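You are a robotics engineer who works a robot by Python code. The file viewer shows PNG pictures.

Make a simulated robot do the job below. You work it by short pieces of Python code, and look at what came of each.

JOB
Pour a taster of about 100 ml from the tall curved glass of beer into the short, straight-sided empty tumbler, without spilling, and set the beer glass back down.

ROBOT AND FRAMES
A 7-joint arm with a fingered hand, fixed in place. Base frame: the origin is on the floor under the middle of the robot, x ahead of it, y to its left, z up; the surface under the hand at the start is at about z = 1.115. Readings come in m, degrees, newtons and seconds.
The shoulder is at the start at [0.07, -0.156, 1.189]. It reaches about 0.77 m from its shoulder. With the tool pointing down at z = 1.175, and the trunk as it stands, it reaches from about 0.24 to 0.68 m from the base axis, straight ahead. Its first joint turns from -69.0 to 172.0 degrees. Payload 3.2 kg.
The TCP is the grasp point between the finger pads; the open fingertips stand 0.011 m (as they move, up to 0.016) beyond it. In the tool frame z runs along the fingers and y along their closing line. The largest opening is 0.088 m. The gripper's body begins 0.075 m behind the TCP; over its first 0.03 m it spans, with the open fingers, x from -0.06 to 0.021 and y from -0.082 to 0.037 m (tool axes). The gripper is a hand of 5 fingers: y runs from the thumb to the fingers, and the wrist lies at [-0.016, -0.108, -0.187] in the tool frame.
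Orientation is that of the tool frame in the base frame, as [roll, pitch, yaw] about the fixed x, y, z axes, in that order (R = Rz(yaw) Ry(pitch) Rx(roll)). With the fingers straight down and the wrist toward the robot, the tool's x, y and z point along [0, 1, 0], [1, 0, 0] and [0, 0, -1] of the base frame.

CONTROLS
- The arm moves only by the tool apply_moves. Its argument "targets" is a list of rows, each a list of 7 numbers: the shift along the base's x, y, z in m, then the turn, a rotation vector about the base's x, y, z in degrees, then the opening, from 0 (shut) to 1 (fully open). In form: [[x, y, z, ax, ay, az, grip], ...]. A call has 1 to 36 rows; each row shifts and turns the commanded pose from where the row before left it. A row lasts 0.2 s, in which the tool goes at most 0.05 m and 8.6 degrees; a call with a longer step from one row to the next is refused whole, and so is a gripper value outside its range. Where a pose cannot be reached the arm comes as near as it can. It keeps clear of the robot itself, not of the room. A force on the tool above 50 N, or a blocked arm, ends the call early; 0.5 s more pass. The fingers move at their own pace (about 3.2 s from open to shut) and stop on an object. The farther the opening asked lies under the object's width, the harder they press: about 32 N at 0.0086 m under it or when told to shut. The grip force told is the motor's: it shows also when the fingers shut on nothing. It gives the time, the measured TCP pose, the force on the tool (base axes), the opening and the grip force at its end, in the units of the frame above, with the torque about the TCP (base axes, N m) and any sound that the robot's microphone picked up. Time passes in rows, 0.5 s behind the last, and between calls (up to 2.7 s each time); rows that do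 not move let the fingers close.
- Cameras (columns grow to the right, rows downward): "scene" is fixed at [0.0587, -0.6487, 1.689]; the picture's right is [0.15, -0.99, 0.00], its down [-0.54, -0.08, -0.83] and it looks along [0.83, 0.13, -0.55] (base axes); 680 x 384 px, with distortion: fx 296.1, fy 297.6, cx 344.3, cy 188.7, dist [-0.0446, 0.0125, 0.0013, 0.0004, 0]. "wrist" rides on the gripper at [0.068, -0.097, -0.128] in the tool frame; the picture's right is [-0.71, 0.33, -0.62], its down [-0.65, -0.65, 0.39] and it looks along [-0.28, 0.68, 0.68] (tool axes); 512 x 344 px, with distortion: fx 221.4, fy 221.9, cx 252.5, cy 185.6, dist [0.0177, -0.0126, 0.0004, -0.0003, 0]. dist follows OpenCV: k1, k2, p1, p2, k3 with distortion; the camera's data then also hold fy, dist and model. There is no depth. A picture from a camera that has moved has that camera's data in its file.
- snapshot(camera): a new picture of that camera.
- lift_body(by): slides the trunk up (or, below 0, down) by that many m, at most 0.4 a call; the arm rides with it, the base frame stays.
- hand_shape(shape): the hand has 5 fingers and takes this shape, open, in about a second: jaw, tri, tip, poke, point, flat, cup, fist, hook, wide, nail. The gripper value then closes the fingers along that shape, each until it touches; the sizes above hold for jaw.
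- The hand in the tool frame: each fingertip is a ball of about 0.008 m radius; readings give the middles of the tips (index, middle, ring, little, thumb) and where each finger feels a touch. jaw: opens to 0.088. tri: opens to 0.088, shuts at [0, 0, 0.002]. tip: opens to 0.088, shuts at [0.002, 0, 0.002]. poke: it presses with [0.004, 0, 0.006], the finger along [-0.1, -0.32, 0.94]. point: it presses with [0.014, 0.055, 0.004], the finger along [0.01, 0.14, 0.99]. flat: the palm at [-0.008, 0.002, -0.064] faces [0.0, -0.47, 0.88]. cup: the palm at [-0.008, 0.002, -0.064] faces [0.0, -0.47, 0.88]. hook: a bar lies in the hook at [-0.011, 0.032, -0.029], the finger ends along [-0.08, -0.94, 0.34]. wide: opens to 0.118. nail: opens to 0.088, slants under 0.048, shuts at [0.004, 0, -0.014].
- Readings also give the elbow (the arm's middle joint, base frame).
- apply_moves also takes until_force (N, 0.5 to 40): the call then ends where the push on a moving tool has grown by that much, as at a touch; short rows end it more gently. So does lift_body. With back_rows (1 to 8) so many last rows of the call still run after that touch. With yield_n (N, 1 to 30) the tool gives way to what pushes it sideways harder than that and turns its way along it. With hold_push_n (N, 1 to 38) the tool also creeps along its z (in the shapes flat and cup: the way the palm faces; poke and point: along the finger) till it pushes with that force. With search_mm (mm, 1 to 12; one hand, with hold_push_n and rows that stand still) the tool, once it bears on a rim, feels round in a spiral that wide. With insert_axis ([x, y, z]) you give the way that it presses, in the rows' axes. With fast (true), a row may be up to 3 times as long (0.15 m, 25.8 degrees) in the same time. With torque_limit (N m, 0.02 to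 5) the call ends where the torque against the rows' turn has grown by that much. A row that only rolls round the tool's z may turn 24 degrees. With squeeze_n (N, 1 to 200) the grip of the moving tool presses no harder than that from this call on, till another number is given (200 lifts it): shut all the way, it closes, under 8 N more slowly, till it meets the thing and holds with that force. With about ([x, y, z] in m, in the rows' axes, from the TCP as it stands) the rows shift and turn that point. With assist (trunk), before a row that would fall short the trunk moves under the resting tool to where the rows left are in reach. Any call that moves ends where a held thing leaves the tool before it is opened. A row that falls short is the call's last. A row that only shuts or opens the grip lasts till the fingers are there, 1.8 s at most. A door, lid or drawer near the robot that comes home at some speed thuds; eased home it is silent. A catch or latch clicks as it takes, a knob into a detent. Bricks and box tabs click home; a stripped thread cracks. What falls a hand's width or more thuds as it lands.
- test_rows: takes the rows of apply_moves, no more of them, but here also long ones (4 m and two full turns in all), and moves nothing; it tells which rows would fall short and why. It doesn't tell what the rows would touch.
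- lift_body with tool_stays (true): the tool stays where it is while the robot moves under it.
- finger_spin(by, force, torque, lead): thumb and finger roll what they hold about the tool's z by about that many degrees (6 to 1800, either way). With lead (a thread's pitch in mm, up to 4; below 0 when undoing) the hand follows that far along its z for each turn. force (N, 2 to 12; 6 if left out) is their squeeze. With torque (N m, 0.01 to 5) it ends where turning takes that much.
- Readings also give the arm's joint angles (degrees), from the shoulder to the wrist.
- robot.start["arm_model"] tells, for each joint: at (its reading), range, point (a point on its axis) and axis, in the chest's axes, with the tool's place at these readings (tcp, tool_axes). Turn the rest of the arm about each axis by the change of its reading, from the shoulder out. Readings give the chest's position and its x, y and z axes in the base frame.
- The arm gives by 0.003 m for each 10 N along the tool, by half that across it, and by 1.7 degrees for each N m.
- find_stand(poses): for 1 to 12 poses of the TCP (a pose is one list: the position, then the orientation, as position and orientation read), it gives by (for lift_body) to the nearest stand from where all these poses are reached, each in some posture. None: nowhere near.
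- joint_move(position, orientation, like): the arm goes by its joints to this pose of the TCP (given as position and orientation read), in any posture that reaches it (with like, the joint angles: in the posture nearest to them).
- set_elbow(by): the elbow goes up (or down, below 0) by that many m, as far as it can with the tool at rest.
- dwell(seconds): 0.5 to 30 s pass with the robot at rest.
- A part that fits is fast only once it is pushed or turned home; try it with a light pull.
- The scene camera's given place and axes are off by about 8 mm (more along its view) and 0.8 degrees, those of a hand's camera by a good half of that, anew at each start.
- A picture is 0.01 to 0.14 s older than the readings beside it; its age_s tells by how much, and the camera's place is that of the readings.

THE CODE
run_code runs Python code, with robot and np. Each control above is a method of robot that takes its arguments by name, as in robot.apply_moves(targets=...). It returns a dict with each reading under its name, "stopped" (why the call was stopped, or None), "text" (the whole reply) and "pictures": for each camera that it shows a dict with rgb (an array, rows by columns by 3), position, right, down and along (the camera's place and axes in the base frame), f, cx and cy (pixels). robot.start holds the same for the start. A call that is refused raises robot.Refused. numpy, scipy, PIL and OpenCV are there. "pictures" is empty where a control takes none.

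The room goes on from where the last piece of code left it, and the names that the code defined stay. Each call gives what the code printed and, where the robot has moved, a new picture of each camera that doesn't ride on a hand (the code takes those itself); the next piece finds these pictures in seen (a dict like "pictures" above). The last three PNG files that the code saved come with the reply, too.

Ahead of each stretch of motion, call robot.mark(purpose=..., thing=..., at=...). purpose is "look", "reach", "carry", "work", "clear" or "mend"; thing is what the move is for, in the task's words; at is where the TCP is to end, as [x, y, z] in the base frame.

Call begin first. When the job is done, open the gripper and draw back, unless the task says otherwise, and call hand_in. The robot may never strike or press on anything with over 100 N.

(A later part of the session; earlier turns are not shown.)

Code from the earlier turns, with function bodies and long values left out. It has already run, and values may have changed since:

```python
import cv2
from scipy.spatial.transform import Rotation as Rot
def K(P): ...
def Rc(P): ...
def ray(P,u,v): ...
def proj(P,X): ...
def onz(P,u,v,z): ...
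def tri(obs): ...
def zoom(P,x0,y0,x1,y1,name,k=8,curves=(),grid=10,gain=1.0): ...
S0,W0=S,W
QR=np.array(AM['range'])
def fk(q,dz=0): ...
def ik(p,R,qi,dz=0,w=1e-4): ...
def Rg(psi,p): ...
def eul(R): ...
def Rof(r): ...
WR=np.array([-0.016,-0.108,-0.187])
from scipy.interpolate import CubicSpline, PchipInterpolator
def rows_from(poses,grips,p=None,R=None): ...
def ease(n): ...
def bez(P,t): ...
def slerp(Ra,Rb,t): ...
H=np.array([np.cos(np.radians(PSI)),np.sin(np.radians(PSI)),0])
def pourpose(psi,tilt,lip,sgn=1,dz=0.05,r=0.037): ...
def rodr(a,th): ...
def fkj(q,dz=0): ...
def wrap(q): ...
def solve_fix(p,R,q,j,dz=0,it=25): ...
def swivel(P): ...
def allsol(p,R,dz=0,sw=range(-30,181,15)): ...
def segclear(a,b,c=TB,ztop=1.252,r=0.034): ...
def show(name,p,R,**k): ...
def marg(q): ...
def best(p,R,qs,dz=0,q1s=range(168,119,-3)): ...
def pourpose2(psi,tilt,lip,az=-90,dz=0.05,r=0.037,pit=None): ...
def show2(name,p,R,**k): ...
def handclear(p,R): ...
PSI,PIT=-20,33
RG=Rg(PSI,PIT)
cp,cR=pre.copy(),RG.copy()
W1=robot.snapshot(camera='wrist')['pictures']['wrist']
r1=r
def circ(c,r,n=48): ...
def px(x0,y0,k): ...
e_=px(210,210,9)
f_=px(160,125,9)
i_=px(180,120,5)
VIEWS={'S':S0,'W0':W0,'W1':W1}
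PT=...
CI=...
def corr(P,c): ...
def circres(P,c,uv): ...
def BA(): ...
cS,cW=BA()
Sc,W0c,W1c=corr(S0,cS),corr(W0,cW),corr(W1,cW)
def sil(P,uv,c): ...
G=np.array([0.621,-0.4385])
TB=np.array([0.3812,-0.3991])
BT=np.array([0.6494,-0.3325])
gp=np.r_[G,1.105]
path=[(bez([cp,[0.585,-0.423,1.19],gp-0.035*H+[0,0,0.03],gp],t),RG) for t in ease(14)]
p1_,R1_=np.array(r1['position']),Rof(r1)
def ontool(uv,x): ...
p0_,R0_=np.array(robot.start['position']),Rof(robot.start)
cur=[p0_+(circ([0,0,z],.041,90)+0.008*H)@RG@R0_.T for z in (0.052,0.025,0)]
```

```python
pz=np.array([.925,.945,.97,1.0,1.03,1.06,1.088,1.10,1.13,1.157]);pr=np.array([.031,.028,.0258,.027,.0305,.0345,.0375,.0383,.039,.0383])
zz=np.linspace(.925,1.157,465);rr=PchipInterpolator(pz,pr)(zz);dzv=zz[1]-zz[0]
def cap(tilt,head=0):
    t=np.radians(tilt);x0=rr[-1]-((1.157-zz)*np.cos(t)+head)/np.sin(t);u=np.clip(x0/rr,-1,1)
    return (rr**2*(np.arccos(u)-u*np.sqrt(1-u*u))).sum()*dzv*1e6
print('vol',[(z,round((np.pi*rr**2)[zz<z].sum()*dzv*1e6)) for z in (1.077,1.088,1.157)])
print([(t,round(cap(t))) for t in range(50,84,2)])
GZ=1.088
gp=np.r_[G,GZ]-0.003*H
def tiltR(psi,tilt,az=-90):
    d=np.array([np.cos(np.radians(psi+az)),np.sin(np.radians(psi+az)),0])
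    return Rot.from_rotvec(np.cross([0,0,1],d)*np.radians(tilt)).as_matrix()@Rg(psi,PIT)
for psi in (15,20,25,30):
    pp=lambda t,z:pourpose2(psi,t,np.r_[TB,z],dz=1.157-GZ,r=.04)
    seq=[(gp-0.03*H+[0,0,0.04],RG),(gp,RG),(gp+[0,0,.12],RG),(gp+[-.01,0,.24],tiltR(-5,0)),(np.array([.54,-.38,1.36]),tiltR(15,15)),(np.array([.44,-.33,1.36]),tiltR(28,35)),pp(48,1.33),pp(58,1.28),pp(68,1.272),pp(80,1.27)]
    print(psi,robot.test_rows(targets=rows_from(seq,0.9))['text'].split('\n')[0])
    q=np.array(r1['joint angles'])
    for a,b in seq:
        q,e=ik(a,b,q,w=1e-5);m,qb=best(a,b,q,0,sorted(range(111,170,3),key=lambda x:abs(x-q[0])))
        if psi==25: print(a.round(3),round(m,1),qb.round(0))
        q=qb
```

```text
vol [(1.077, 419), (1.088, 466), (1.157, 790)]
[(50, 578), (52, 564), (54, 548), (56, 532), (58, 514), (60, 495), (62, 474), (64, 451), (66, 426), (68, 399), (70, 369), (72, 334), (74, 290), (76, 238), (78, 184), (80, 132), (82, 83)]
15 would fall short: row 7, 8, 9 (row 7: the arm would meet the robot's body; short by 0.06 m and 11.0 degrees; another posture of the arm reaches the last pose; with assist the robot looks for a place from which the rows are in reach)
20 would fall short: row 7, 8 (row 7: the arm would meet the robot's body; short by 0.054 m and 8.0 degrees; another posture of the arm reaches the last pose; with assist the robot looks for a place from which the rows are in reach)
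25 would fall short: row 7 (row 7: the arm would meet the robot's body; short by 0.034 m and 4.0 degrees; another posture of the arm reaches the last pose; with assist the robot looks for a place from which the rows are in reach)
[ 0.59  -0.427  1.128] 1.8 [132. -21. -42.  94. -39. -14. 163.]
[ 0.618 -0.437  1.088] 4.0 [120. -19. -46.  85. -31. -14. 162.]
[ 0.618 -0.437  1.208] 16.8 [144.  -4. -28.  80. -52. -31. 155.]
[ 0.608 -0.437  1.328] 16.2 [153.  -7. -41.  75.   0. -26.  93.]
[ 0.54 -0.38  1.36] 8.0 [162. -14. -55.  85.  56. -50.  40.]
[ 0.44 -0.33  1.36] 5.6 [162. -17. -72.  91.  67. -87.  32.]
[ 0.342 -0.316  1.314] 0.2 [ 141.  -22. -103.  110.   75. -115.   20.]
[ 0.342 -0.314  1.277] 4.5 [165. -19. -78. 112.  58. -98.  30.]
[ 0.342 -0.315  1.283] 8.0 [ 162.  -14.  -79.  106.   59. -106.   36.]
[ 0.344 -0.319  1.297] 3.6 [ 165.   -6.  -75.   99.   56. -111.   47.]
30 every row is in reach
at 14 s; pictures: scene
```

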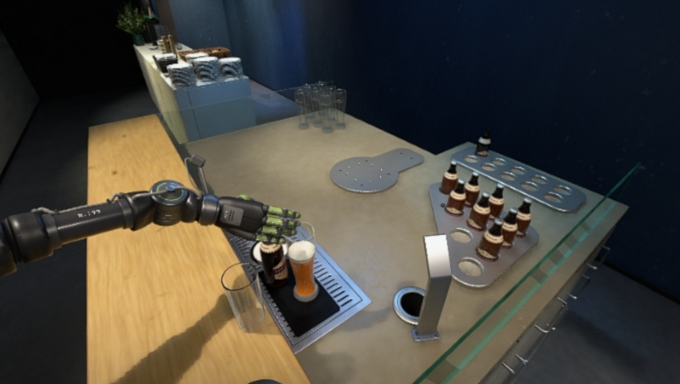

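```python
for az in (-90,-100):
 for psi in (25,30,35,40,45):
  for zl in (1.272,1.29):
    pp=lambda t,z:pourpose2(psi,t,np.r_[TB,z],az,dz=1.157-GZ,r=.04)
    seq=[(gp,RG),(gp+[0,0,.12],RG),(gp+[-.01,0,.24],tiltR(-5,0)),(np.array([.54,-.38,1.355]),tiltR(15,15)),(np.array([.44,-.33,1.34]),tiltR(psi,38,az)),pp(57,zl+.02),pp(63,zl),pp(68,zl),pp(73,zl),pp(78,zl)]
    seq=seq+seq[-2::-1]
    print(az,psi,zl,robot.test_rows(targets=rows_from(seq,0.9))['text'].split('\n')[0][:150])
```

```text
-90 25 1.272 would fall short: row 18 (row 18: the arm would meet the robot's body; short by 0.118 m and 15.0 degrees; another posture of the arm reaches the last 
-90 25 1.29 would fall short: row 17, 18 (row 17: the arm would meet the robot's body; short by 0.072 m and 20.0 degrees; another posture of the arm reaches the l
-90 30 1.272 would fall short: row 17, 18 (row 17: the arm would meet the robot's body; short by 0.081 m and 22.0 degrees; another posture of the arm reaches the l
-90 30 1.29 would fall short: row 17, 18 (row 17: the arm would meet the robot's body; short by 0.061 m and 16.0 degrees; another posture of the arm reaches the l
-90 35 1.272 would fall short: row 17, 18 (row 17: the arm would meet the robot's body; short by 0.081 m and 22.0 degrees; another posture of the arm reaches the l
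-90 35 1.29 would fall short: row 17, 18 (row 17: the arm would meet the robot's body; short by 0.061 m and 16.0 degrees; another posture of the arm reaches the l
-90 40 1.272 would fall short: row 17, 18 (row 17: the arm would meet the robot's body; short by 0.072 m and 20.0 degrees; another posture of the arm reaches the l
-90 40 1.29 would fall short: row 10, 17, 18 (row 10: joint 1, 6 at its end (1 is at the shoulder); short by 0.006 m and 4.0 degrees; another posture of the arm r
-90 45 1.272 would fall short: row 10, 17, 18 (row 10: joint 1, 6 at its end (1 is at the shoulder); short by 0.006 m and 4.0 degrees; another posture of the arm r
-90 45 1.29 would fall short: row 9, 10, 11, 16, 18 (row 9: joint 1, 6 at its end (1 is at the shoulder); short by 0.004 m and 3.0 degrees; another posture of the
-100 25 1.272 would fall short: row 6, 14, 15, 18 (row 6: the arm would meet the robot's body; short by 0.029 m and 5.0 degrees; another posture of the arm reaches 
-100 25 1.29 would fall short: row 6, 14, 15, 17, 18 (row 6: the arm would meet the robot's body; short by 0.025 m and 5.0 degrees; another posture of the arm reac
-100 30 1.272 would fall short: row 17, 18 (row 17: the arm would meet the robot's body; short by 0.072 m and 20.0 degrees; another posture of the arm reaches the l
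-100 30 1.29 would fall short: row 17, 18 (row 17: the arm would meet the robot's body; short by 0.051 m and 14.0 degrees; another posture of the arm reaches the l
-100 35 1.272 would fall short: row 17, 18 (row 17: the arm would meet the robot's body; short by 0.081 m and 22.0 degrees; another posture of the arm reaches the l
-100 35 1.29 would fall short: row 17, 18 (row 17: the arm would meet the robot's body; short by 0.091 m and 25.0 degrees; another posture of the arm reaches the l
-100 40 1.272 would fall short: row 17, 18 (row 17: the arm would meet the robot's body; short by 0.081 m and 22.0 degrees; another posture of the arm reaches the l
-100 40 1.29 would fall short: row 17, 18 (row 17: the arm would meet the robot's body; short by 0.082 m and 23.0 degrees; another posture of the arm reaches the l
-100 45 1.272 would fall short: row 16, 18 (row 16: the arm would meet the robot's body; short by 0.011 m and 4.0 degrees; another posture of the arm reaches the la
-100 45 1.29 would fall short: row 10, 16, 18 (row 10: joint 1, 6 at its end (1 is at the shoulder); short by 0.004 m and 2.0 degrees; another posture of the arm r
at 14 s; pictures: scene
```

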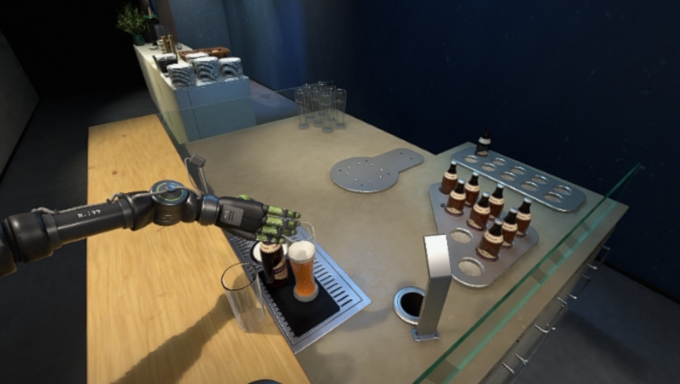

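```python
PSI=-25;RG=Rg(PSI,PIT);H=np.array([np.cos(np.radians(PSI)),np.sin(np.radians(PSI)),0]);gp=np.r_[G,GZ]-0.003*H
for az in (-90,-97):
 for psi in (28,32,36):
  for zt in (1.35,1.38):
    zl=1.275
    pp=lambda t,z:pourpose2(psi,t,np.r_[TB,z],az,dz=1.157-GZ,r=.04)
    seq=[(gp-0.03*H+[0,0,0.04],RG),(gp,RG),(gp+[0,0,.12],RG),(gp+[-.01,0,.22],RG),(np.array([.585,-.42,zt]),tiltR(-10,0)),(np.array([.53,-.375,zt+.01]),tiltR(13,13)),(np.array([.44,-.33,1.345]),tiltR(psi,38,az)),pp(57,zl+.02),pp(63,zl),pp(68,zl),pp(73,zl),pp(78,zl)]
    seq=seq+seq[-2::-1]
    print(az,psi,zt,robot.test_rows(targets=rows_from(seq,0.9))['text'].split('\n')[0][:150])
```

```text
-90 28 1.35 would fall short: row 19, 23 (row 19: the arm would meet the robot's body; short by 0.063 m and 23.0 degrees; another posture of the arm reaches the l
-90 28 1.38 would fall short: row 19 (row 19: the arm would meet the robot's body; short by 0.073 m and 27.0 degrees; another posture of the arm reaches the last 
-90 32 1.35 would fall short: row 18, 19, 23 (row 18: the arm would meet the robot's body; short by 0.034 m and 11.0 degrees; another posture of the arm reaches t
-90 32 1.38 would fall short: row 19 (row 19: the arm would meet the robot's body; short by 0.071 m and 26.0 degrees; another posture of the arm reaches the last 
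-90 36 1.35 would fall short: row 18, 19, 20 (row 18: the arm would meet the robot's body; short by 0.027 m and 8.0 degrees; another posture of the arm reaches th
-90 36 1.38 would fall short: row 18, 19, 23 (row 18: the arm would meet the robot's body; short by 0.01 m and 3.0 degrees; another posture of the arm reaches the
-97 28 1.35 would fall short: row 18, 19, 23 (row 18: the arm would meet the robot's body; short by 0.067 m and 19.0 degrees; another posture of the arm reaches t
-97 28 1.38 would fall short: row 19 (row 19: the arm would meet the robot's body; short by 0.071 m and 26.0 degrees; another posture of the arm reaches the last 
-97 32 1.35 would fall short: row 18, 19, 23 (row 18: the arm would meet the robot's body; short by 0.034 m and 11.0 degrees; another posture of the arm reaches t
-97 32 1.38 would fall short: row 19 (row 19: the arm would meet the robot's body; short by 0.069 m and 25.0 degrees; another posture of the arm reaches the last 
-97 36 1.35 would fall short: row 18, 19, 23 (row 18: the arm would meet the robot's body; short by 0.034 m and 11.0 degrees; another posture of the arm reaches t
-97 36 1.38 would fall short: row 18, 19, 23 (row 18: the arm would meet the robot's body; short by 0.028 m and 8.0 degrees; another posture of the arm reaches th
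at 14 s; pictures: scene
```

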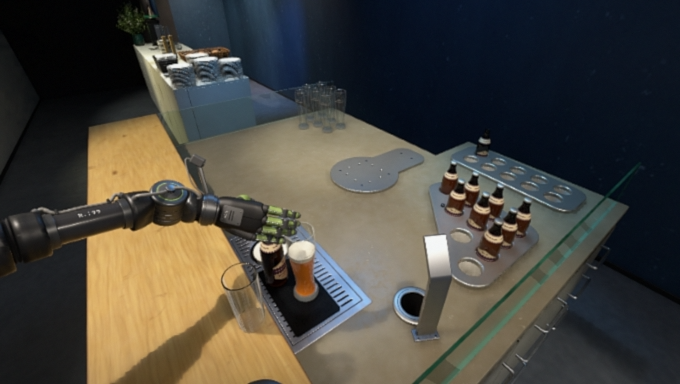

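```python
def follow(seq,q,p=None,R=None,verbose=True):
    q=np.array(q,float);p,R=(cp,cR) if p is None else (p,R);out=[]
    for a,b in seq:
        n=max(1,int(np.ceil(max(np.linalg.norm(a-p)/.01,np.degrees(Rot.from_matrix(b@R.T).magnitude())/3))))
        for t in np.arange(1,n+1)/n:
            pt,Rt=p+(a-p)*t,slerp(R,b,t)
            for _ in range(4):
                x,y,P,J=fkj(q);e=np.r_[pt-x,cv2.Rodrigues(Rt@y.T)[0][:,0]]
                for _ in range(3):
                    d=np.degrees(J.T@np.linalg.solve(J@J.T+1e-5*np.eye(6),e));bad=((q+d>QR[:,1])&(d>0))|((q+d<QR[:,0])&(d<0))
                    if not bad.any():break
                    J[:,bad]=0
                q=np.clip(q+d,QR[:,0],QR[:,1])
        p,R=a,b;out.append(q.copy())
        if verbose: print(len(out),a.round(3),q.round(0),'elb',P[3].round(3),'wr',P[5].round(3),round(np.linalg.norm(e),3))
    return np.array(out)
az,psi,zt=-90,32,1.35
pp=lambda t,z:pourpose2(psi,t,np.r_[TB,z],az,dz=1.157-GZ,r=.04)
seq=[(gp-0.03*H+[0,0,0.04],RG),(gp,RG),(gp+[0,0,.12],RG),(gp+[-.01,0,.22],RG),(np.array([.585,-.42,zt]),tiltR(-10,0)),(np.array([.53,-.375,zt+.01]),tiltR(13,13)),(np.array([.44,-.33,1.345]),tiltR(psi,38,az)),pp(57,zl+.02),pp(63,zl),pp(68,zl),pp(73,zl),pp(78,zl)]
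seq=seq+seq[-2::-1]
follow(seq,r1['joint angles'])
seq=[(gp-0.03*H+[0,0,0.04],RG),(gp,RG),(gp+[0,0,.12],RG),(gp+[0,0,.22],RG),(np.array([.615,-.43,1.36]),tiltR(0,3)),(np.array([.56,-.39,1.37]),tiltR(22,16)),(np.array([.45,-.33,1.345]),tiltR(psi+3,40,az)),pp(57,zl+.02),pp(63,zl),pp(68,zl),pp(73,zl),pp(76,zl)]
seq=seq+seq[-2::-1]
print(robot.test_rows(targets=rows_from(seq,0.9))['text'].split('\n')[0])
_=follow(seq,r1['joint angles'])
```

```text
1 [ 0.591 -0.425  1.128] [133. -19. -37.  91. -44. -24. 168.] elb [ 0.262 -0.092  1.337] wr [ 0.487 -0.257  1.216] 0.0
2 [ 0.618 -0.437  1.088] [123. -14. -39.  81. -44. -25. 171.] elb [ 0.288 -0.111  1.303] wr [ 0.514 -0.27   1.176] 0.0
3 [ 0.618 -0.437  1.208] [139.  -8. -32.  76. -42. -36. 152.] elb [ 0.25  -0.134  1.361] wr [ 0.514 -0.27   1.296] 0.0
4 [ 0.608 -0.437  1.308] [148.  -4. -28.  66. -40. -47. 137.] elb [ 0.223 -0.153  1.387] wr [ 0.504 -0.27   1.396] 0.0
5 [ 0.585 -0.42   1.35 ] [165.   0. -24.  78. -41. -36. 123.] elb [ 0.161 -0.168  1.421] wr [ 0.441 -0.285  1.438] 0.0
6 [ 0.53  -0.375  1.36 ] [169. -13. -48.  89.  45. -43.  45.] elb [ 0.135 -0.118  1.427] wr [ 0.35  -0.329  1.47 ] 0.0
7 [ 0.44  -0.33   1.345] [170. -10. -62.  90.  57. -83.  33.] elb [ 0.128 -0.135  1.431] wr [ 0.283 -0.392  1.481] 0.0
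8 [ 0.332 -0.32   1.291] [ 170.  -13.  -75.  106.   52. -100.   27.] elb [ 0.121 -0.127  1.432] wr [ 0.199 -0.42   1.429] 0.0
9 [ 0.332 -0.32   1.279] [ 168.  -10.  -74.  105.   52. -102.   29.] elb [ 0.128 -0.139  1.431] wr [ 0.207 -0.432  1.415] 0.0
10 [ 0.332 -0.32   1.286] [ 168.   -7.  -74.  101.   51. -106.   34.] elb [ 0.131 -0.151  1.431] wr [ 0.213 -0.443  1.419] 0.0
11 [ 0.333 -0.321  1.293] [ 167.   -5.  -74.   98.   51. -110.   38.] elb [ 0.135 -0.162  1.43 ] wr [ 0.22  -0.454  1.422] 0.0
12 [ 0.334 -0.323  1.3  ] [ 166.   -2.  -73.   94.   52. -114.   42.] elb [ 0.139 -0.174  1.428] wr [ 0.227 -0.465  1.423] 0.0
13 [ 0.333 -0.321  1.293] [ 167.   -5.  -74.   98.   51. -110.   38.] elb [ 0.135 -0.162  1.43 ] wr [ 0.22  -0.454  1.422] 0.0
14 [ 0.332 -0.32   1.286] [ 168.   -7.  -74.  101.   51. -106.   34.] elb [ 0.131 -0.151  1.431] wr [ 0.213 -0.443  1.419] 0.0
15 [ 0.332 -0.32   1.279] [ 168.  -10.  -74.  105.   52. -102.   29.] elb [ 0.128 -0.14   1.431] wr [ 0.207 -0.432  1.415] 0.0
16 [ 0.332 -0.32   1.291] [ 170.  -13.  -75.  106.   52. -100.   27.] elb [ 0.121 -0.127  1.432] wr [ 0.199 -0.42   1.429] 0.0
17 [ 0.44  -0.33   1.345] [163. -13. -69.  90.  64. -88.  30.] elb [ 0.151 -0.124  1.423] wr [ 0.283 -0.392  1.481] 0.0
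18 [ 0.53  -0.375  1.36 ] [154. -22. -67.  89.  69. -55.  35.] elb [ 0.185 -0.084  1.399] wr [ 0.35  -0.329  1.47 ] 0.0
19 [ 0.585 -0.42   1.35 ] [143. -23. -63.  78.  36. -35.  77.] elb [ 0.225 -0.082  1.371] wr [ 0.441 -0.285  1.438] 0.0
20 [ 0.608 -0.437  1.308] [126. -21. -72.  66.  25. -44. 105.] elb [ 0.27  -0.089  1.324] wr [ 0.504 -0.27   1.396] 0.0
21 [ 0.618 -0.437  1.208] [124. -23. -60.  76.  10. -31. 122.] elb [ 0.276 -0.081  1.31 ] wr [ 0.514 -0.27   1.296] 0.0
22 [ 0.618 -0.437  1.088] [113. -23. -55.  81.  -6. -20. 146.] elb [ 0.295 -0.079  1.267] wr [ 0.514 -0.27   1.176] 0.0
23 [ 0.591 -0.425  1.128] [129. -23. -43.  91. -30. -21. 159.] elb [ 0.266 -0.077  1.323] wr [ 0.487 -0.257  1.216] 0.0
would fall short: row 23 (row 23: the arm would meet the robot's body; short by 0.04 m and 0.0 degrees; another posture of the arm reaches the last pose; with assist the robot looks for a place from which the rows are in reach)
1 [ 0.591 -0.425  1.128] [133. -19. -37.  91. -44. -24. 168.] elb [ 0.262 -0.092  1.337] wr [ 0.487 -0.257  1.216] 0.0
2 [ 0.618 -0.437  1.088] [123. -14. -39.  81. -44. -25. 171.] elb [ 0.288 -0.111  1.303] wr [ 0.514 -0.27   1.176] 0.0
3 [ 0.618 -0.437  1.208] [139.  -8. -32.  76. -42. -36. 152.] elb [ 0.25  -0.134  1.361] wr [ 0.514 -0.27   1.296] 0.0
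4 [ 0.618 -0.437  1.308] [146.  -2. -28.  62. -39. -48. 136.] elb [ 0.232 -0.158  1.38 ] wr [ 0.514 -0.27   1.396] 0.0
5 [ 0.615 -0.43   1.36 ] [162.  13. -16.  66. -39. -37. 107.] elb [ 0.169 -0.22   1.409] wr [ 0.449 -0.327  1.454] 0.0
6 [ 0.56 -0.39  1.37] [170.   7. -35.  72.  26. -47.  50.] elb [ 0.136 -0.203  1.425] wr [ 0.377 -0.378  1.484] 0.0
7 [ 0.45  -0.33   1.345] [169.  -5. -59.  84.  55. -84.  35.] elb [ 0.132 -0.155  1.431] wr [ 0.299 -0.404  1.482] 0.0
8 [ 0.332 -0.32   1.291] [ 170.  -13.  -75.  106.   53. -100.   27.] elb [ 0.122 -0.126  1.432] wr [ 0.199 -0.42   1.429] 0.0
9 [ 0.332 -0.32   1.279] [ 168.  -10.  -75.  105.   52. -102.   29.] elb [ 0.129 -0.139  1.431] wr [ 0.207 -0.432  1.415] 0.0
10 [ 0.332 -0.32   1.286] [ 167.   -7.  -74.  101.   52. -106.   33.] elb [ 0.132 -0.15   1.431] wr [ 0.213 -0.443  1.419] 0.0
11 [ 0.333 -0.321  1.293] [ 167.   -5.  -74.   98.   51. -110.   38.] elb [ 0.136 -0.162  1.43 ] wr [ 0.22  -0.454  1.422] 0.0
12 [ 0.333 -0.322  1.297] [ 166.   -3.  -74.   95.   52. -112.   40.] elb [ 0.138 -0.169  1.429] wr [ 0.224 -0.46   1.423] 0.0
13 [ 0.333 -0.321  1.293] [ 167.   -5.  -74.   98.   51. -110.   38.] elb [ 0.136 -0.162  1.43 ] wr [ 0.22  -0.454  1.422] 0.0
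14 [ 0.332 -0.32   1.286] [ 167.   -7.  -74.  101.   52. -106.   33.] elb [ 0.132 -0.15   1.431] wr [ 0.213 -0.443  1.419] 0.0
15 [ 0.332 -0.32   1.279] [ 168.  -10.  -75.  105.   52. -102.   29.] elb [ 0.129 -0.139  1.431] wr [ 0.207 -0.432  1.415] 0.0
16 [ 0.332 -0.32   1.291] [ 170.  -13.  -75.  106.   53. -100.   27.] elb [ 0.122 -0.126  1.432] wr [ 0.199 -0.42   1.429] 0.0
17 [ 0.45  -0.33   1.345] [162.  -9. -67.  84.  64. -90.  31.] elb [ 0.159 -0.141  1.422] wr [ 0.299 -0.404  1.482] 0.0
18 [ 0.56 -0.39  1.37] [150.  -9. -68.  72.  71. -64.  33.] elb [ 0.206 -0.143  1.399] wr [ 0.377 -0.378  1.484] 0.0
19 [ 0.615 -0.43   1.36 ] [133. -15. -77.  66.  65. -45.  56.] elb [ 0.256 -0.116  1.352] wr [ 0.449 -0.327  1.454] 0.0
20 [ 0.618 -0.437  1.308] [113. -21. -94.  62.  50. -51.  96.] elb [ 0.293 -0.093  1.284] wr [ 0.514 -0.27   1.396] 0.0
21 [ 0.618 -0.437  1.208] [  83.  -23. -120.   76.   83.  -54.   90.] elb [ 0.309 -0.081  1.175] wr [ 0.514 -0.27   1.296] 0.0
22 [ 0.618 -0.437  1.088] [  64.  -23. -125.   81.   93.  -48.   97.] elb [ 0.291 -0.079  1.097] wr [ 0.514 -0.27   1.176] 0.0
23 [ 0.591 -0.425  1.128] [  58.  -23. -137.   91.  102.  -59.   90.] elb [ 0.282 -0.077  1.081] wr [ 0.487 -0.257  1.216] 0.0
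at 14 s; pictures: scene
```

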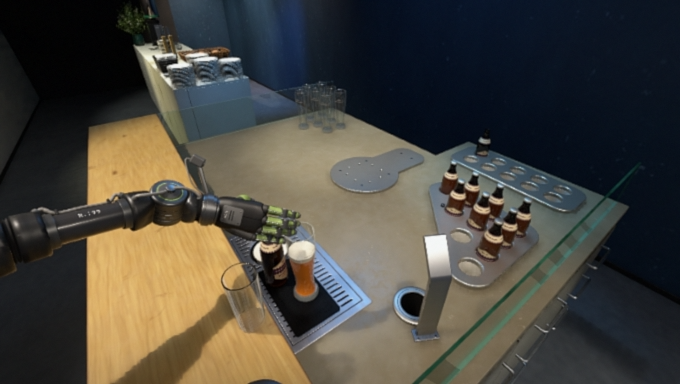

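```python
def go(poses,grip,check=True,**k):
    global cp,cR,last
    rows=rows_from(poses,grip)
    if check:
        t=robot.test_rows(targets=rows)['text']
        if not t.startswith('every'): print(t);raise RuntimeError('short')
    last=robot.apply_moves(targets=rows,**k)
    if last['stopped']: print('STOPPED',last['stopped']);cp,cR=np.array(last['position']),Rof(last)
    else: cp,cR=poses[-1][0].copy(),poses[-1][1].copy()
    return last
def snap(): return robot.snapshot(camera='scene')['pictures']['scene'],robot.snapshot(camera='wrist')['pictures']['wrist']
e=gp-0.018*H+[0,0,0.010]
path=[(bez([cp,gp-0.03*H+[0,0,0.14],gp-0.032*H+[0,0,0.04],e],t),slerp(cR,RG,min(1,t*2))) for t in ease(14)]
r2=go(path,0.92);print(r2['text'],e)
S2,W2=snap()
zoom(corr(W2,cW),120,90,420,344,'a.png',k=4,curves=[circ(np.r_[G,1.1568],.0393)],grid=20)
zoom(S2,150,170,350,340,'b.png',k=6)
```

```text
time_s: 17.2
position: [0.6027, -0.4299, 1.0967]
orientation: [179.9, -56.8, -24.9]
force: [-0.3, 0.3, 0.3]
wrist_torque: [0.0, -0.01, 0.0]
finger_gap: 0.1086
gripper_force: 0.0
shape: wide
fingertips: [[0.0091, 0.0595, -0.008], [-0.0102, 0.0615, -0.003], [-0.0276, 0.0615, -0.0071], [-0.0474, 0.0558, -0.0278], [-0.0004, -0.0632, -0.0026]]
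joint angles: [126.5, -18.3, -39.0, 86.9, -42.5, -23.1, 170.6]
elbow: [0.2792, -0.0959, 1.3137]
joints allow a turn about the tool's z of: [130.0, 0.0]
trunk travel left (down, up): [-0.814, 0.026]
chest position: [0.0015, -0.0003, 1.1888]
chest axes: [[1.0, 0.0, -0.0011], [0.0, 1.0, 0.0012], [0.0011, -0.0012, 1.0]] [ 0.60196754 -0.42962502  1.098     ]
at 17 s; pictures: scene, a.png, b.png
```

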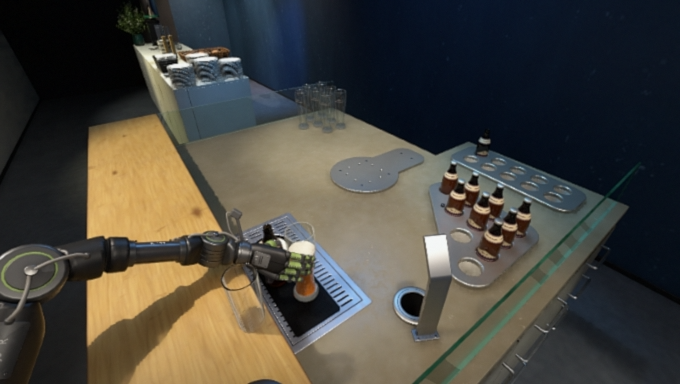

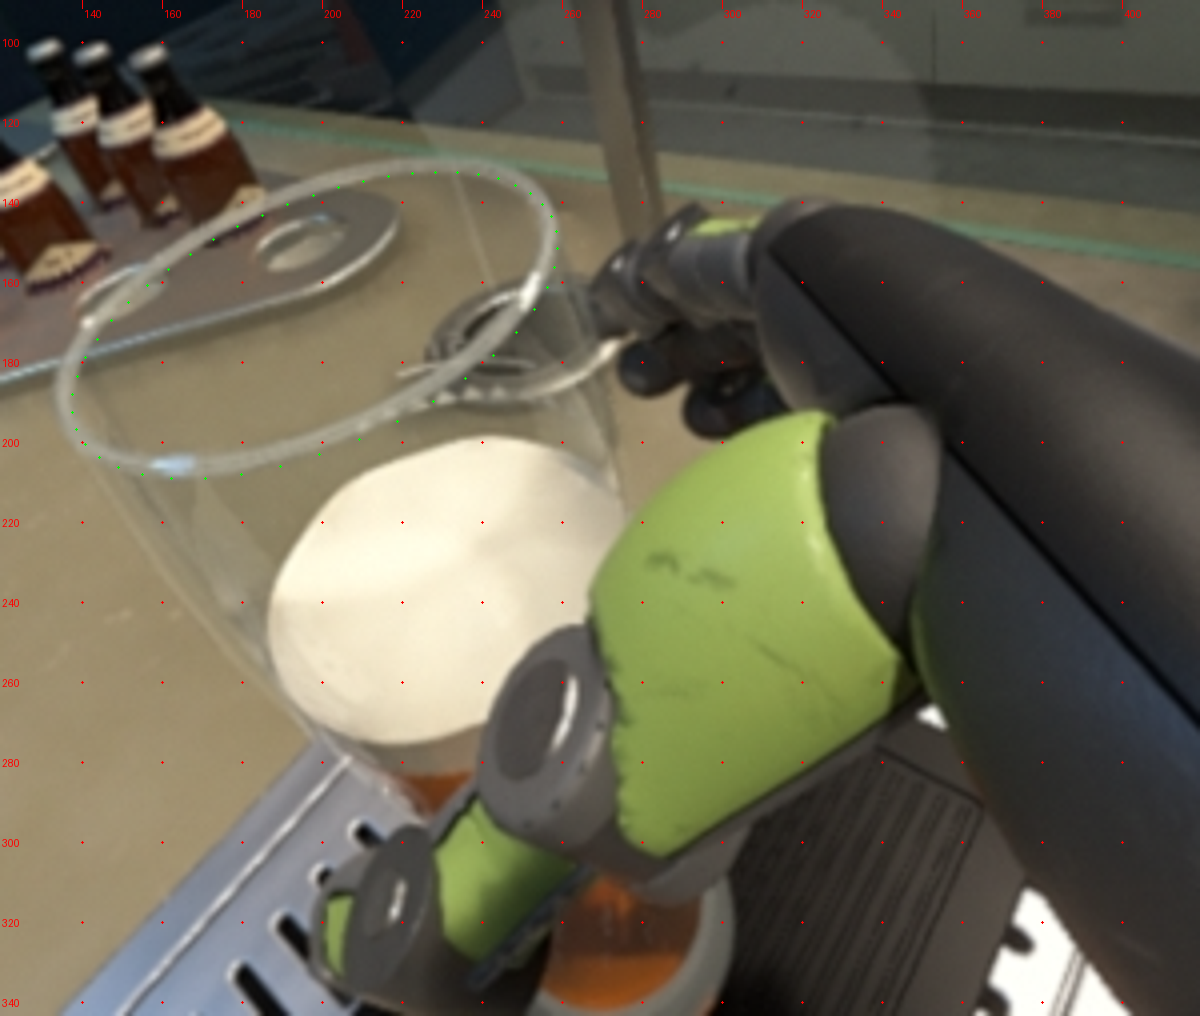

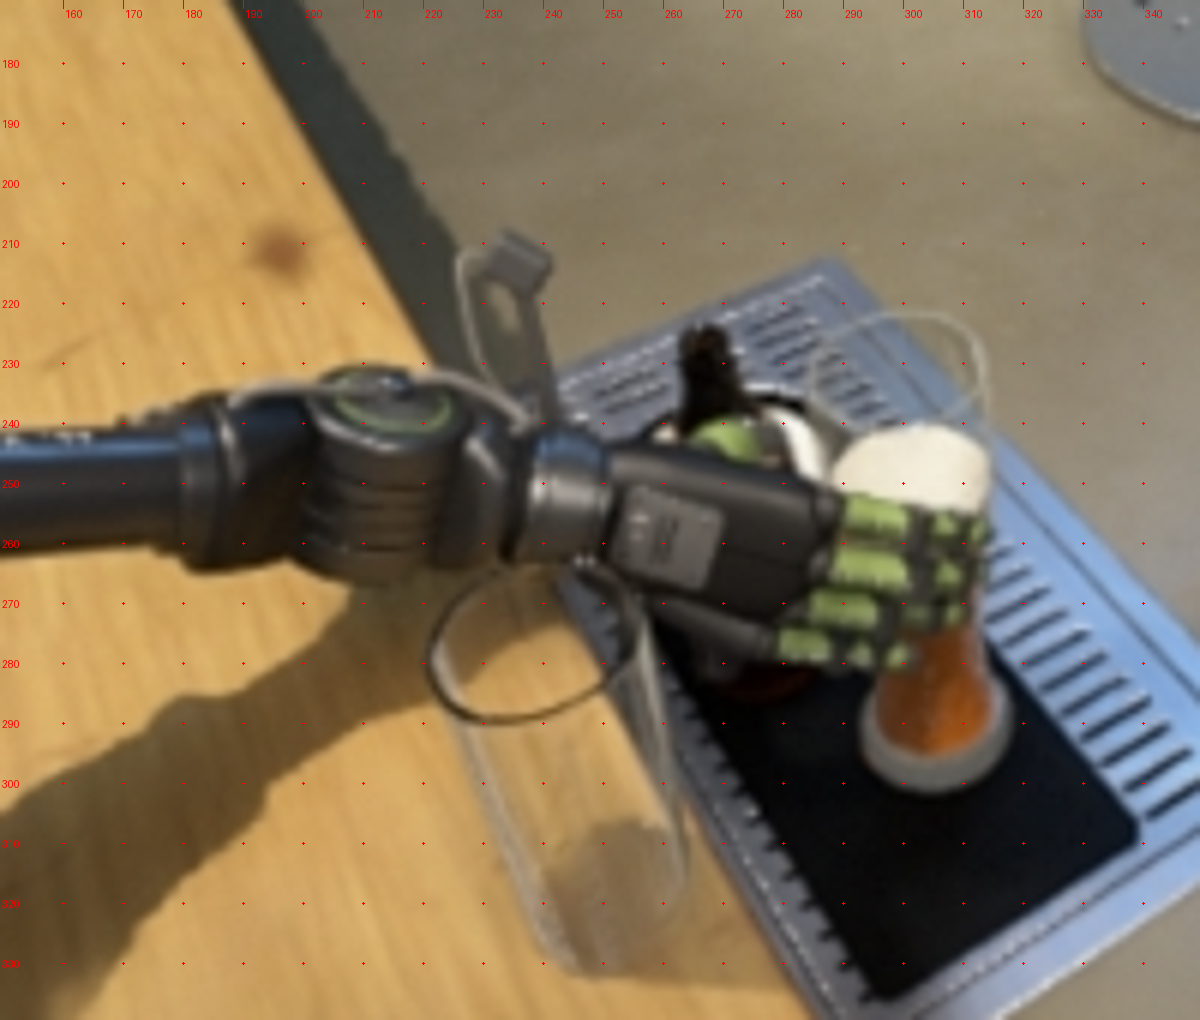

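```python
j_=px(120,90,4);VIEWS['W2']=W2
CI['brim'][1]['W2']=[j_(*p) for p in [(63,395),(88,323),(160,262),(240,216),(330,181),(440,164),(510,175),(548,220),(531,292),(470,360),(365,424),(270,456),(175,465),(95,450)]]
CI['foam'][1]['W2']=[j_(*p) for p in [(269,620),(290,550),(345,485),(420,450),(490,435),(560,453),(612,495),(290,695),(340,735),(400,743),(470,728)]]
PT[15]['W2']=j_(148,57);PT[16]['W2']=j_(91,53);PT[17]['W2']=j_(46,50)
cS,cW=BA()
W2c=corr(W2,cW)
def oncyl(P,uv,c,r):
    d=ray(P,*uv);o=P['position'];t=np.roots([d[:2]@d[:2],2*d[:2]@(o[:2]-c),(o[:2]-c)@(o[:2]-c)-r*r]).real.min();return (o+t*d).round(4)
print(oncyl(W2c,j_(430,775),G,.037),oncyl(W2c,j_(410,743),G,.038))
print(robot.dwell(seconds=1)['mean force'])
path=[(cp+(gp-cp)*t,RG) for t in ease(5)]
r3=go(path,[.92,.9,.88,.86,.85]);print(r3['text'])
S3,W3=snap()
zoom(corr(W3,cW),120,90,420,344,'a.png',k=4,curves=[circ(np.r_[G,1.1568],.0393)],grid=20)
```

```text
rms 0.5543456532126033 cs [-0.0022  0.0053 -0.0053] [ 0.2  -0.14 -0.14] cw [ 0.0017 -0.0031  0.008 ] [ 0.46 -0.03  0.08]
trim [ 0.3819 -0.3996  1.2542  0.0312] [0.0015 0.0009 0.002  0.0003]
brim [ 0.6205 -0.4397  1.1575  0.0387] [0.0007 0.001  0.0013 0.0002]
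foam [ 0.6209 -0.4396  1.0892  0.0374] [0.0007 0.001  0.0013 0.0003]
bbase [ 0.6208 -0.4392  0.9128  0.0399] [0.0011 0.0012 0.0025 0.0007]
[[ 1.0007 -1.1752  1.067 ]
 [ 0.6166 -0.6457  0.9056]
 [ 0.4495 -0.4435  0.9086]
 [ 0.6495 -0.3343  1.1359]]
[ 0.6267 -0.4019  1.0792] [ 0.6259 -0.4008  1.0919]
[-0.15, -0.05, 0.38]
time_s: 19.6
position: [0.6189, -0.4365, 1.0872]
orientation: [179.9, -56.7, -25.0]
force: [0.4, 0.0, -0.7]
wrist_torque: [0.03, -0.03, -0.01]
finger_gap: 0.1009
gripper_force: 0.1
shape: wide
fingertips: [[0.0094, 0.0527, -0.0044], [-0.0101, 0.0578, -0.0011], [-0.0273, 0.0563, -0.0054], [-0.047, 0.0529, -0.024], [-0.0006, -0.0521, 0.0]]
joint angles: [122.7, -15.0, -39.2, 80.6, -42.1, -24.7, 169.8]
elbow: [0.2874, -0.1076, 1.3028]
joints allow a turn about the tool's z of: [120.0, -10.0]
trunk travel left (down, up): [-0.814, 0.026]
chest position: [0.0015, -0.0004, 1.1888]
chest axes: [[1.0, 0.0, -0.0011], [0.0, 1.0, 0.0012], [0.0011, -0.0012, 1.0]]
at 20 s; pictures: scene, a.png
```

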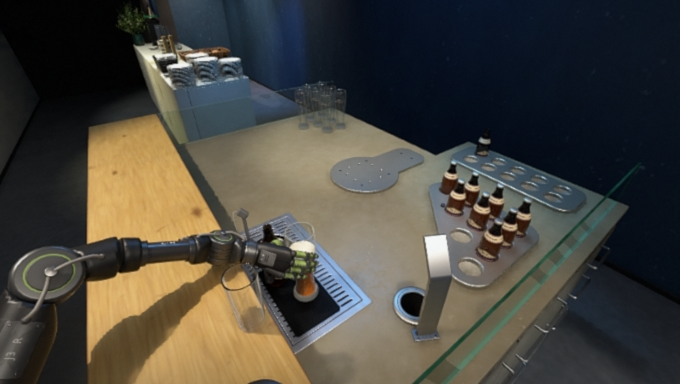

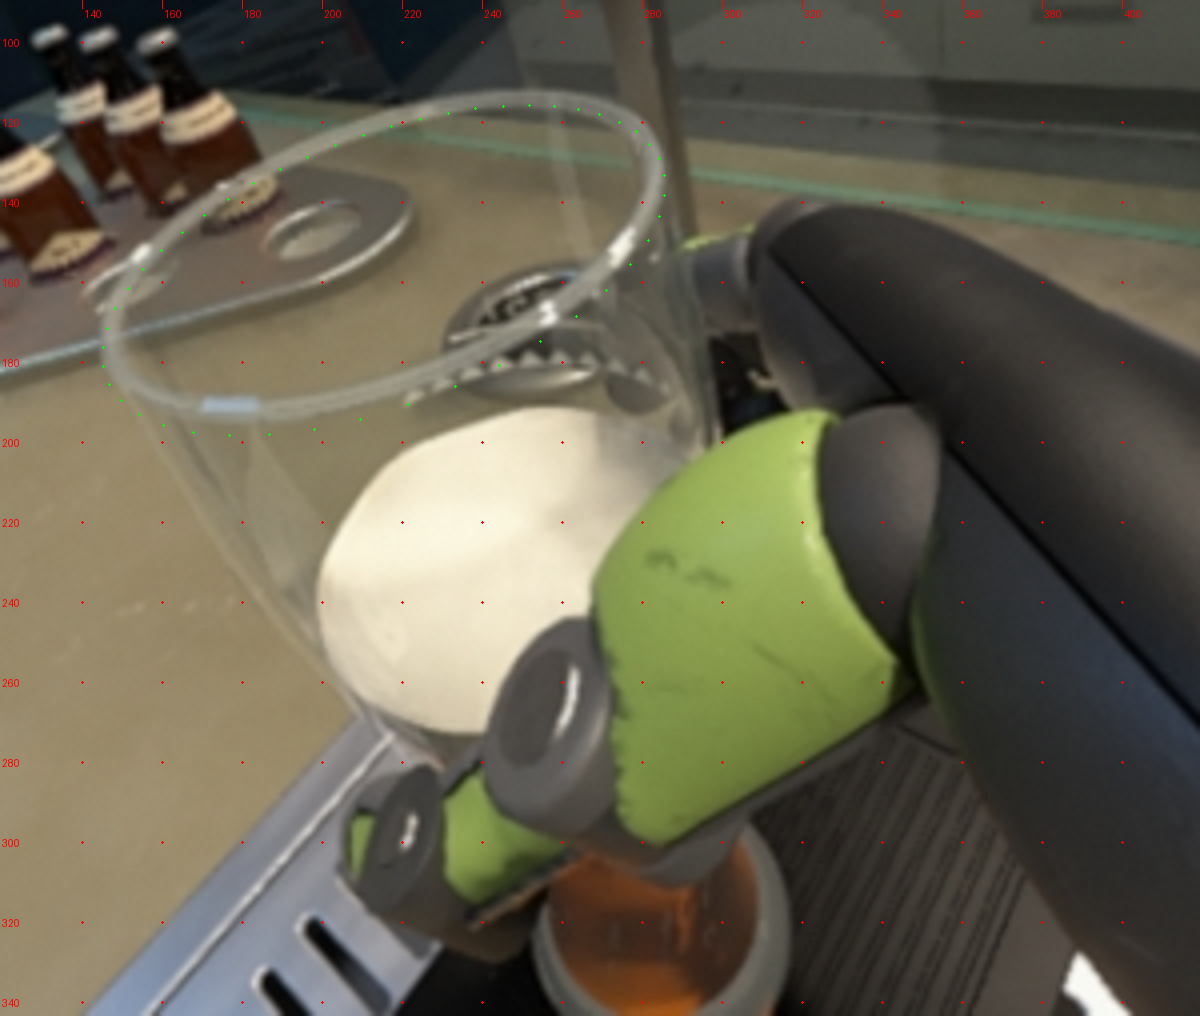

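```python
G=np.array([0.6207,-0.4395]);TB=np.array([0.3817,-0.3995])
r4=go([(cp,cR)]*7,[.79,.74,.70,.64,.55,.45,.45],check=False);print(r4['text'])
S4,W4=snap()
zoom(corr(W4,cW),120,90,420,344,'a.png',k=4,curves=[circ(np.r_[G,1.1575],.0387),circ(np.r_[G,.9128],.04)],grid=20)
zoom(S4,240,200,340,320,'b.png',k=8)
```

```text
time_s: 22.2
position: [0.618, -0.4368, 1.0871]
orientation: [-179.5, -57.1, -25.5]
force: [-0.2, -0.6, 0.5]
mean force: [-0.23, 0.43, -0.03]
wrist_torque: [0.17, -0.25, -0.01]
finger_gap: 0.0668
gripper_force: 32.2
shape: wide
fingertips: [[0.0087, 0.0498, -0.0019], [-0.0105, 0.0451, 0.004], [-0.0271, 0.043, 0.0001], [-0.0438, 0.0408, -0.0158], [-0.0008, -0.0418, 0.0032]]
touch: [[0.0115, 0.0399, -0.0198], [-0.0088, 0.0386, 0.0042], -, -, [-0.0015, -0.0371, -0.0016]]
joint angles: [122.9, -15.0, -39.3, 80.8, -42.0, -24.4, 170.1]
elbow: [0.2863, -0.1074, 1.3035]
joints allow a turn about the tool's z of: [120.0, -10.0]
trunk travel left (down, up): [-0.814, 0.026]
chest position: [0.0012, -0.0003, 1.1888]
chest axes: [[1.0, -0.0001, -0.0008], [0.0001, 1.0, 0.0012], [0.0008, -0.0012, 1.0]]
at 22 s; pictures: scene, a.png, b.png
```

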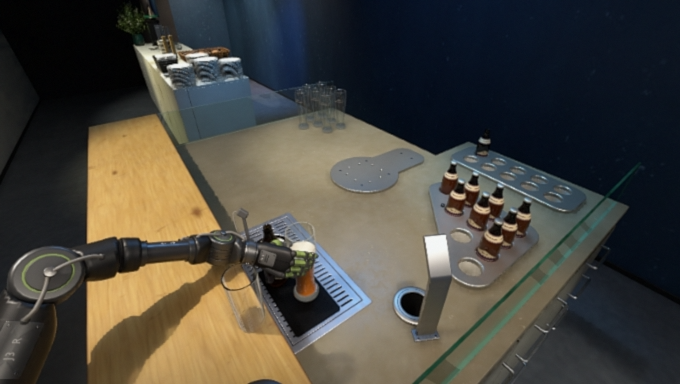

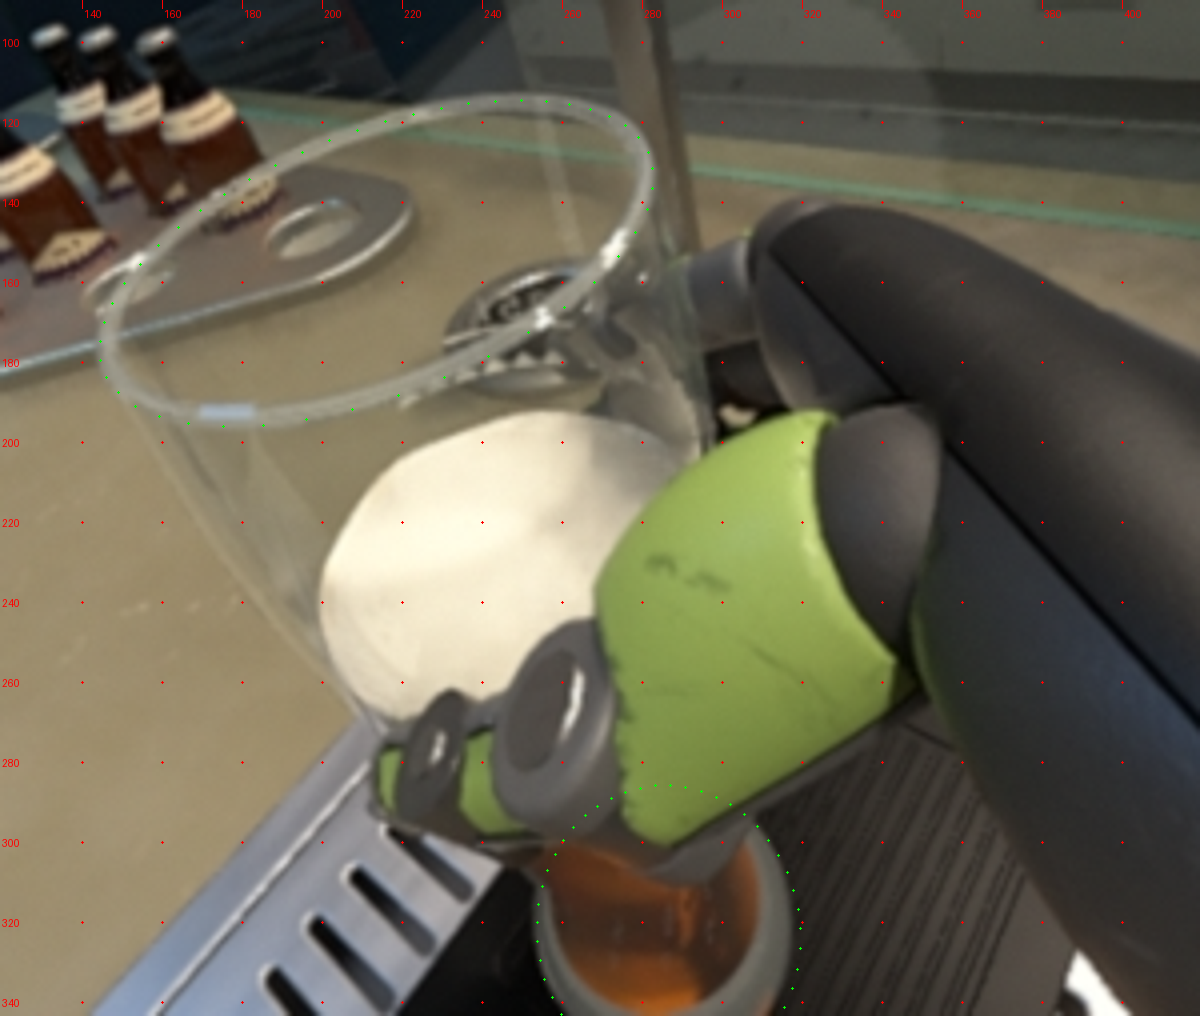

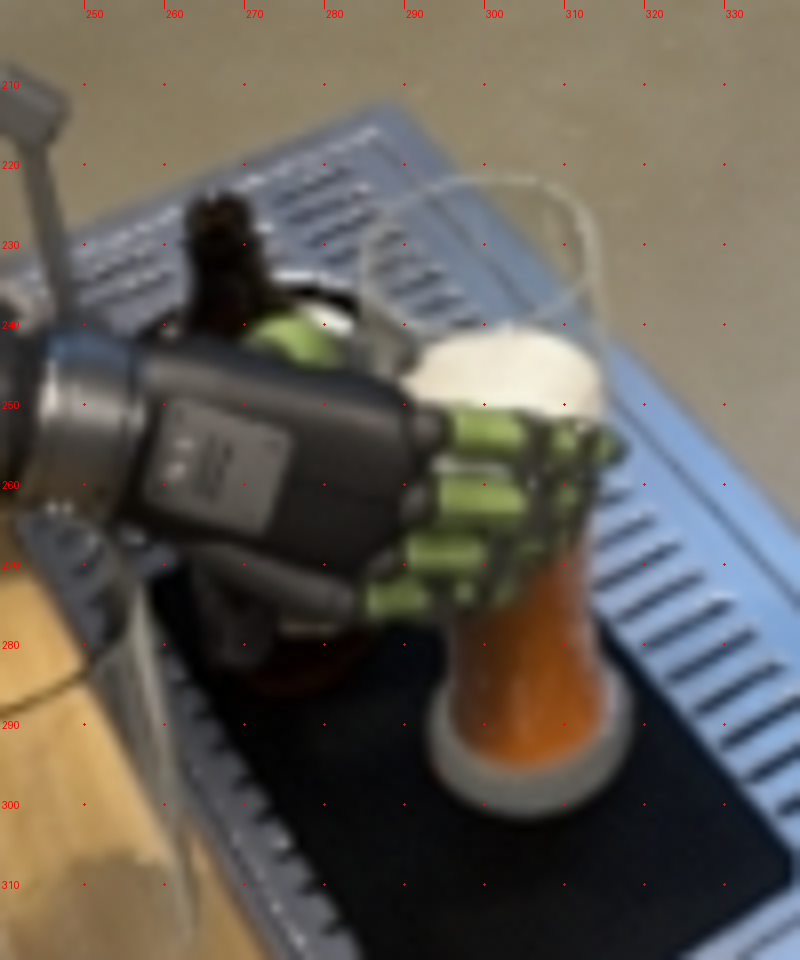

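```python
robot.mark(purpose='carry',thing='tall curved glass of beer',at=[0.332,-0.32,1.29])
GR=0.3
path=[(cp+np.array([0,0,.03])*t,RG) for t in ease(5)]
r5=go(path,GR);print(r5['text'])
S5,W5=snap()
r5b=robot.dwell(seconds=3);print(r5b['text'])
S5b,W5b=snap()
def intool(X,r): return (np.array(X)-r['position'])@Rof(r)
def inbase(X,r): return np.array(X)@Rof(r).T+r['position']
rimT=intool(circ(np.r_[G,1.1575],.0387),r4);baseT=intool(circ(np.r_[G,.9128],.04),r4)
zoom(corr(W5,cW),120,90,420,344,'a.png',k=4,curves=[inbase(rimT,r5),inbase(baseT,r5)],grid=20)
zoom(corr(W5b,cW),120,90,420,344,'b.png',k=4,curves=[inbase(rimT,r5b),inbase(baseT,r5b)],grid=20)
```

```text
time_s: 24.5
position: [0.6182, -0.435, 1.1184]
orientation: [-179.9, -56.9, -25.1]
force: [0.4, 0.0, -7.6]
wrist_torque: [0.02, -0.01, 0.01]
finger_gap: 0.0661
gripper_force: 32.3
shape: wide
fingertips: [[0.008, 0.0498, -0.0007], [-0.0103, 0.0433, 0.0038], [-0.0286, 0.0403, 0.0009], [-0.0438, 0.0408, -0.0158], [0.0001, -0.0417, 0.0033]]
touch: [[0.0114, 0.0402, -0.0194], [-0.0104, 0.038, 0.0036], [-0.0247, 0.0353, 0.0044], -, [-0.0004, -0.0367, -0.0005]]
joint angles: [128.5, -13.7, -36.5, 81.4, -44.0, -27.1, 166.9]
elbow: [0.2764, -0.1123, 1.3239]
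joints allow a turn about the tool's z of: [110.0, -10.0]
trunk travel left (down, up): [-0.814, 0.026]
chest position: [0.0013, -0.0025, 1.1892]
chest axes: [[1.0, 0.0, -0.0024], [0.0, 1.0, 0.0021], [0.0024, -0.0021, 1.0]]
time_s: 27.5
position: [0.6182, -0.4351, 1.1182]
orientation: [-179.9, -56.9, -25.1]
force: [0.4, -0.1, -7.3]
mean force: [0.01, 0.11, -8.17]
wrist_torque: [-0.02, 0.02, -0.01]
finger_gap: 0.0663
gripper_force: 32.0
shape: wide
fingertips: [[0.0081, 0.0495, -0.0013], [-0.0103, 0.0433, 0.0038], [-0.0286, 0.0403, 0.0009], [-0.0438, 0.0408, -0.0158], [0.0001, -0.0417, 0.0033]]
touch: [[0.011, 0.0399, -0.0188], [-0.0096, 0.0369, 0.0034], [-0.0257, 0.035, 0.0042], -, [0.0009, -0.037, -0.0014]]
joint angles: [128.5, -13.7, -36.5, 81.4, -44.0, -27.1, 166.9]
elbow: [0.2764, -0.1123, 1.3239]
trunk travel left (down, up): [-0.814, 0.026]
chest position: [0.0014, -0.0026, 1.1892]
chest axes: [[1.0, 0.0, -0.0024], [0.0, 1.0, 0.0022], [0.0024, -0.0022, 1.0]]
at 28 s; pictures: scene, a.png, b.png
```

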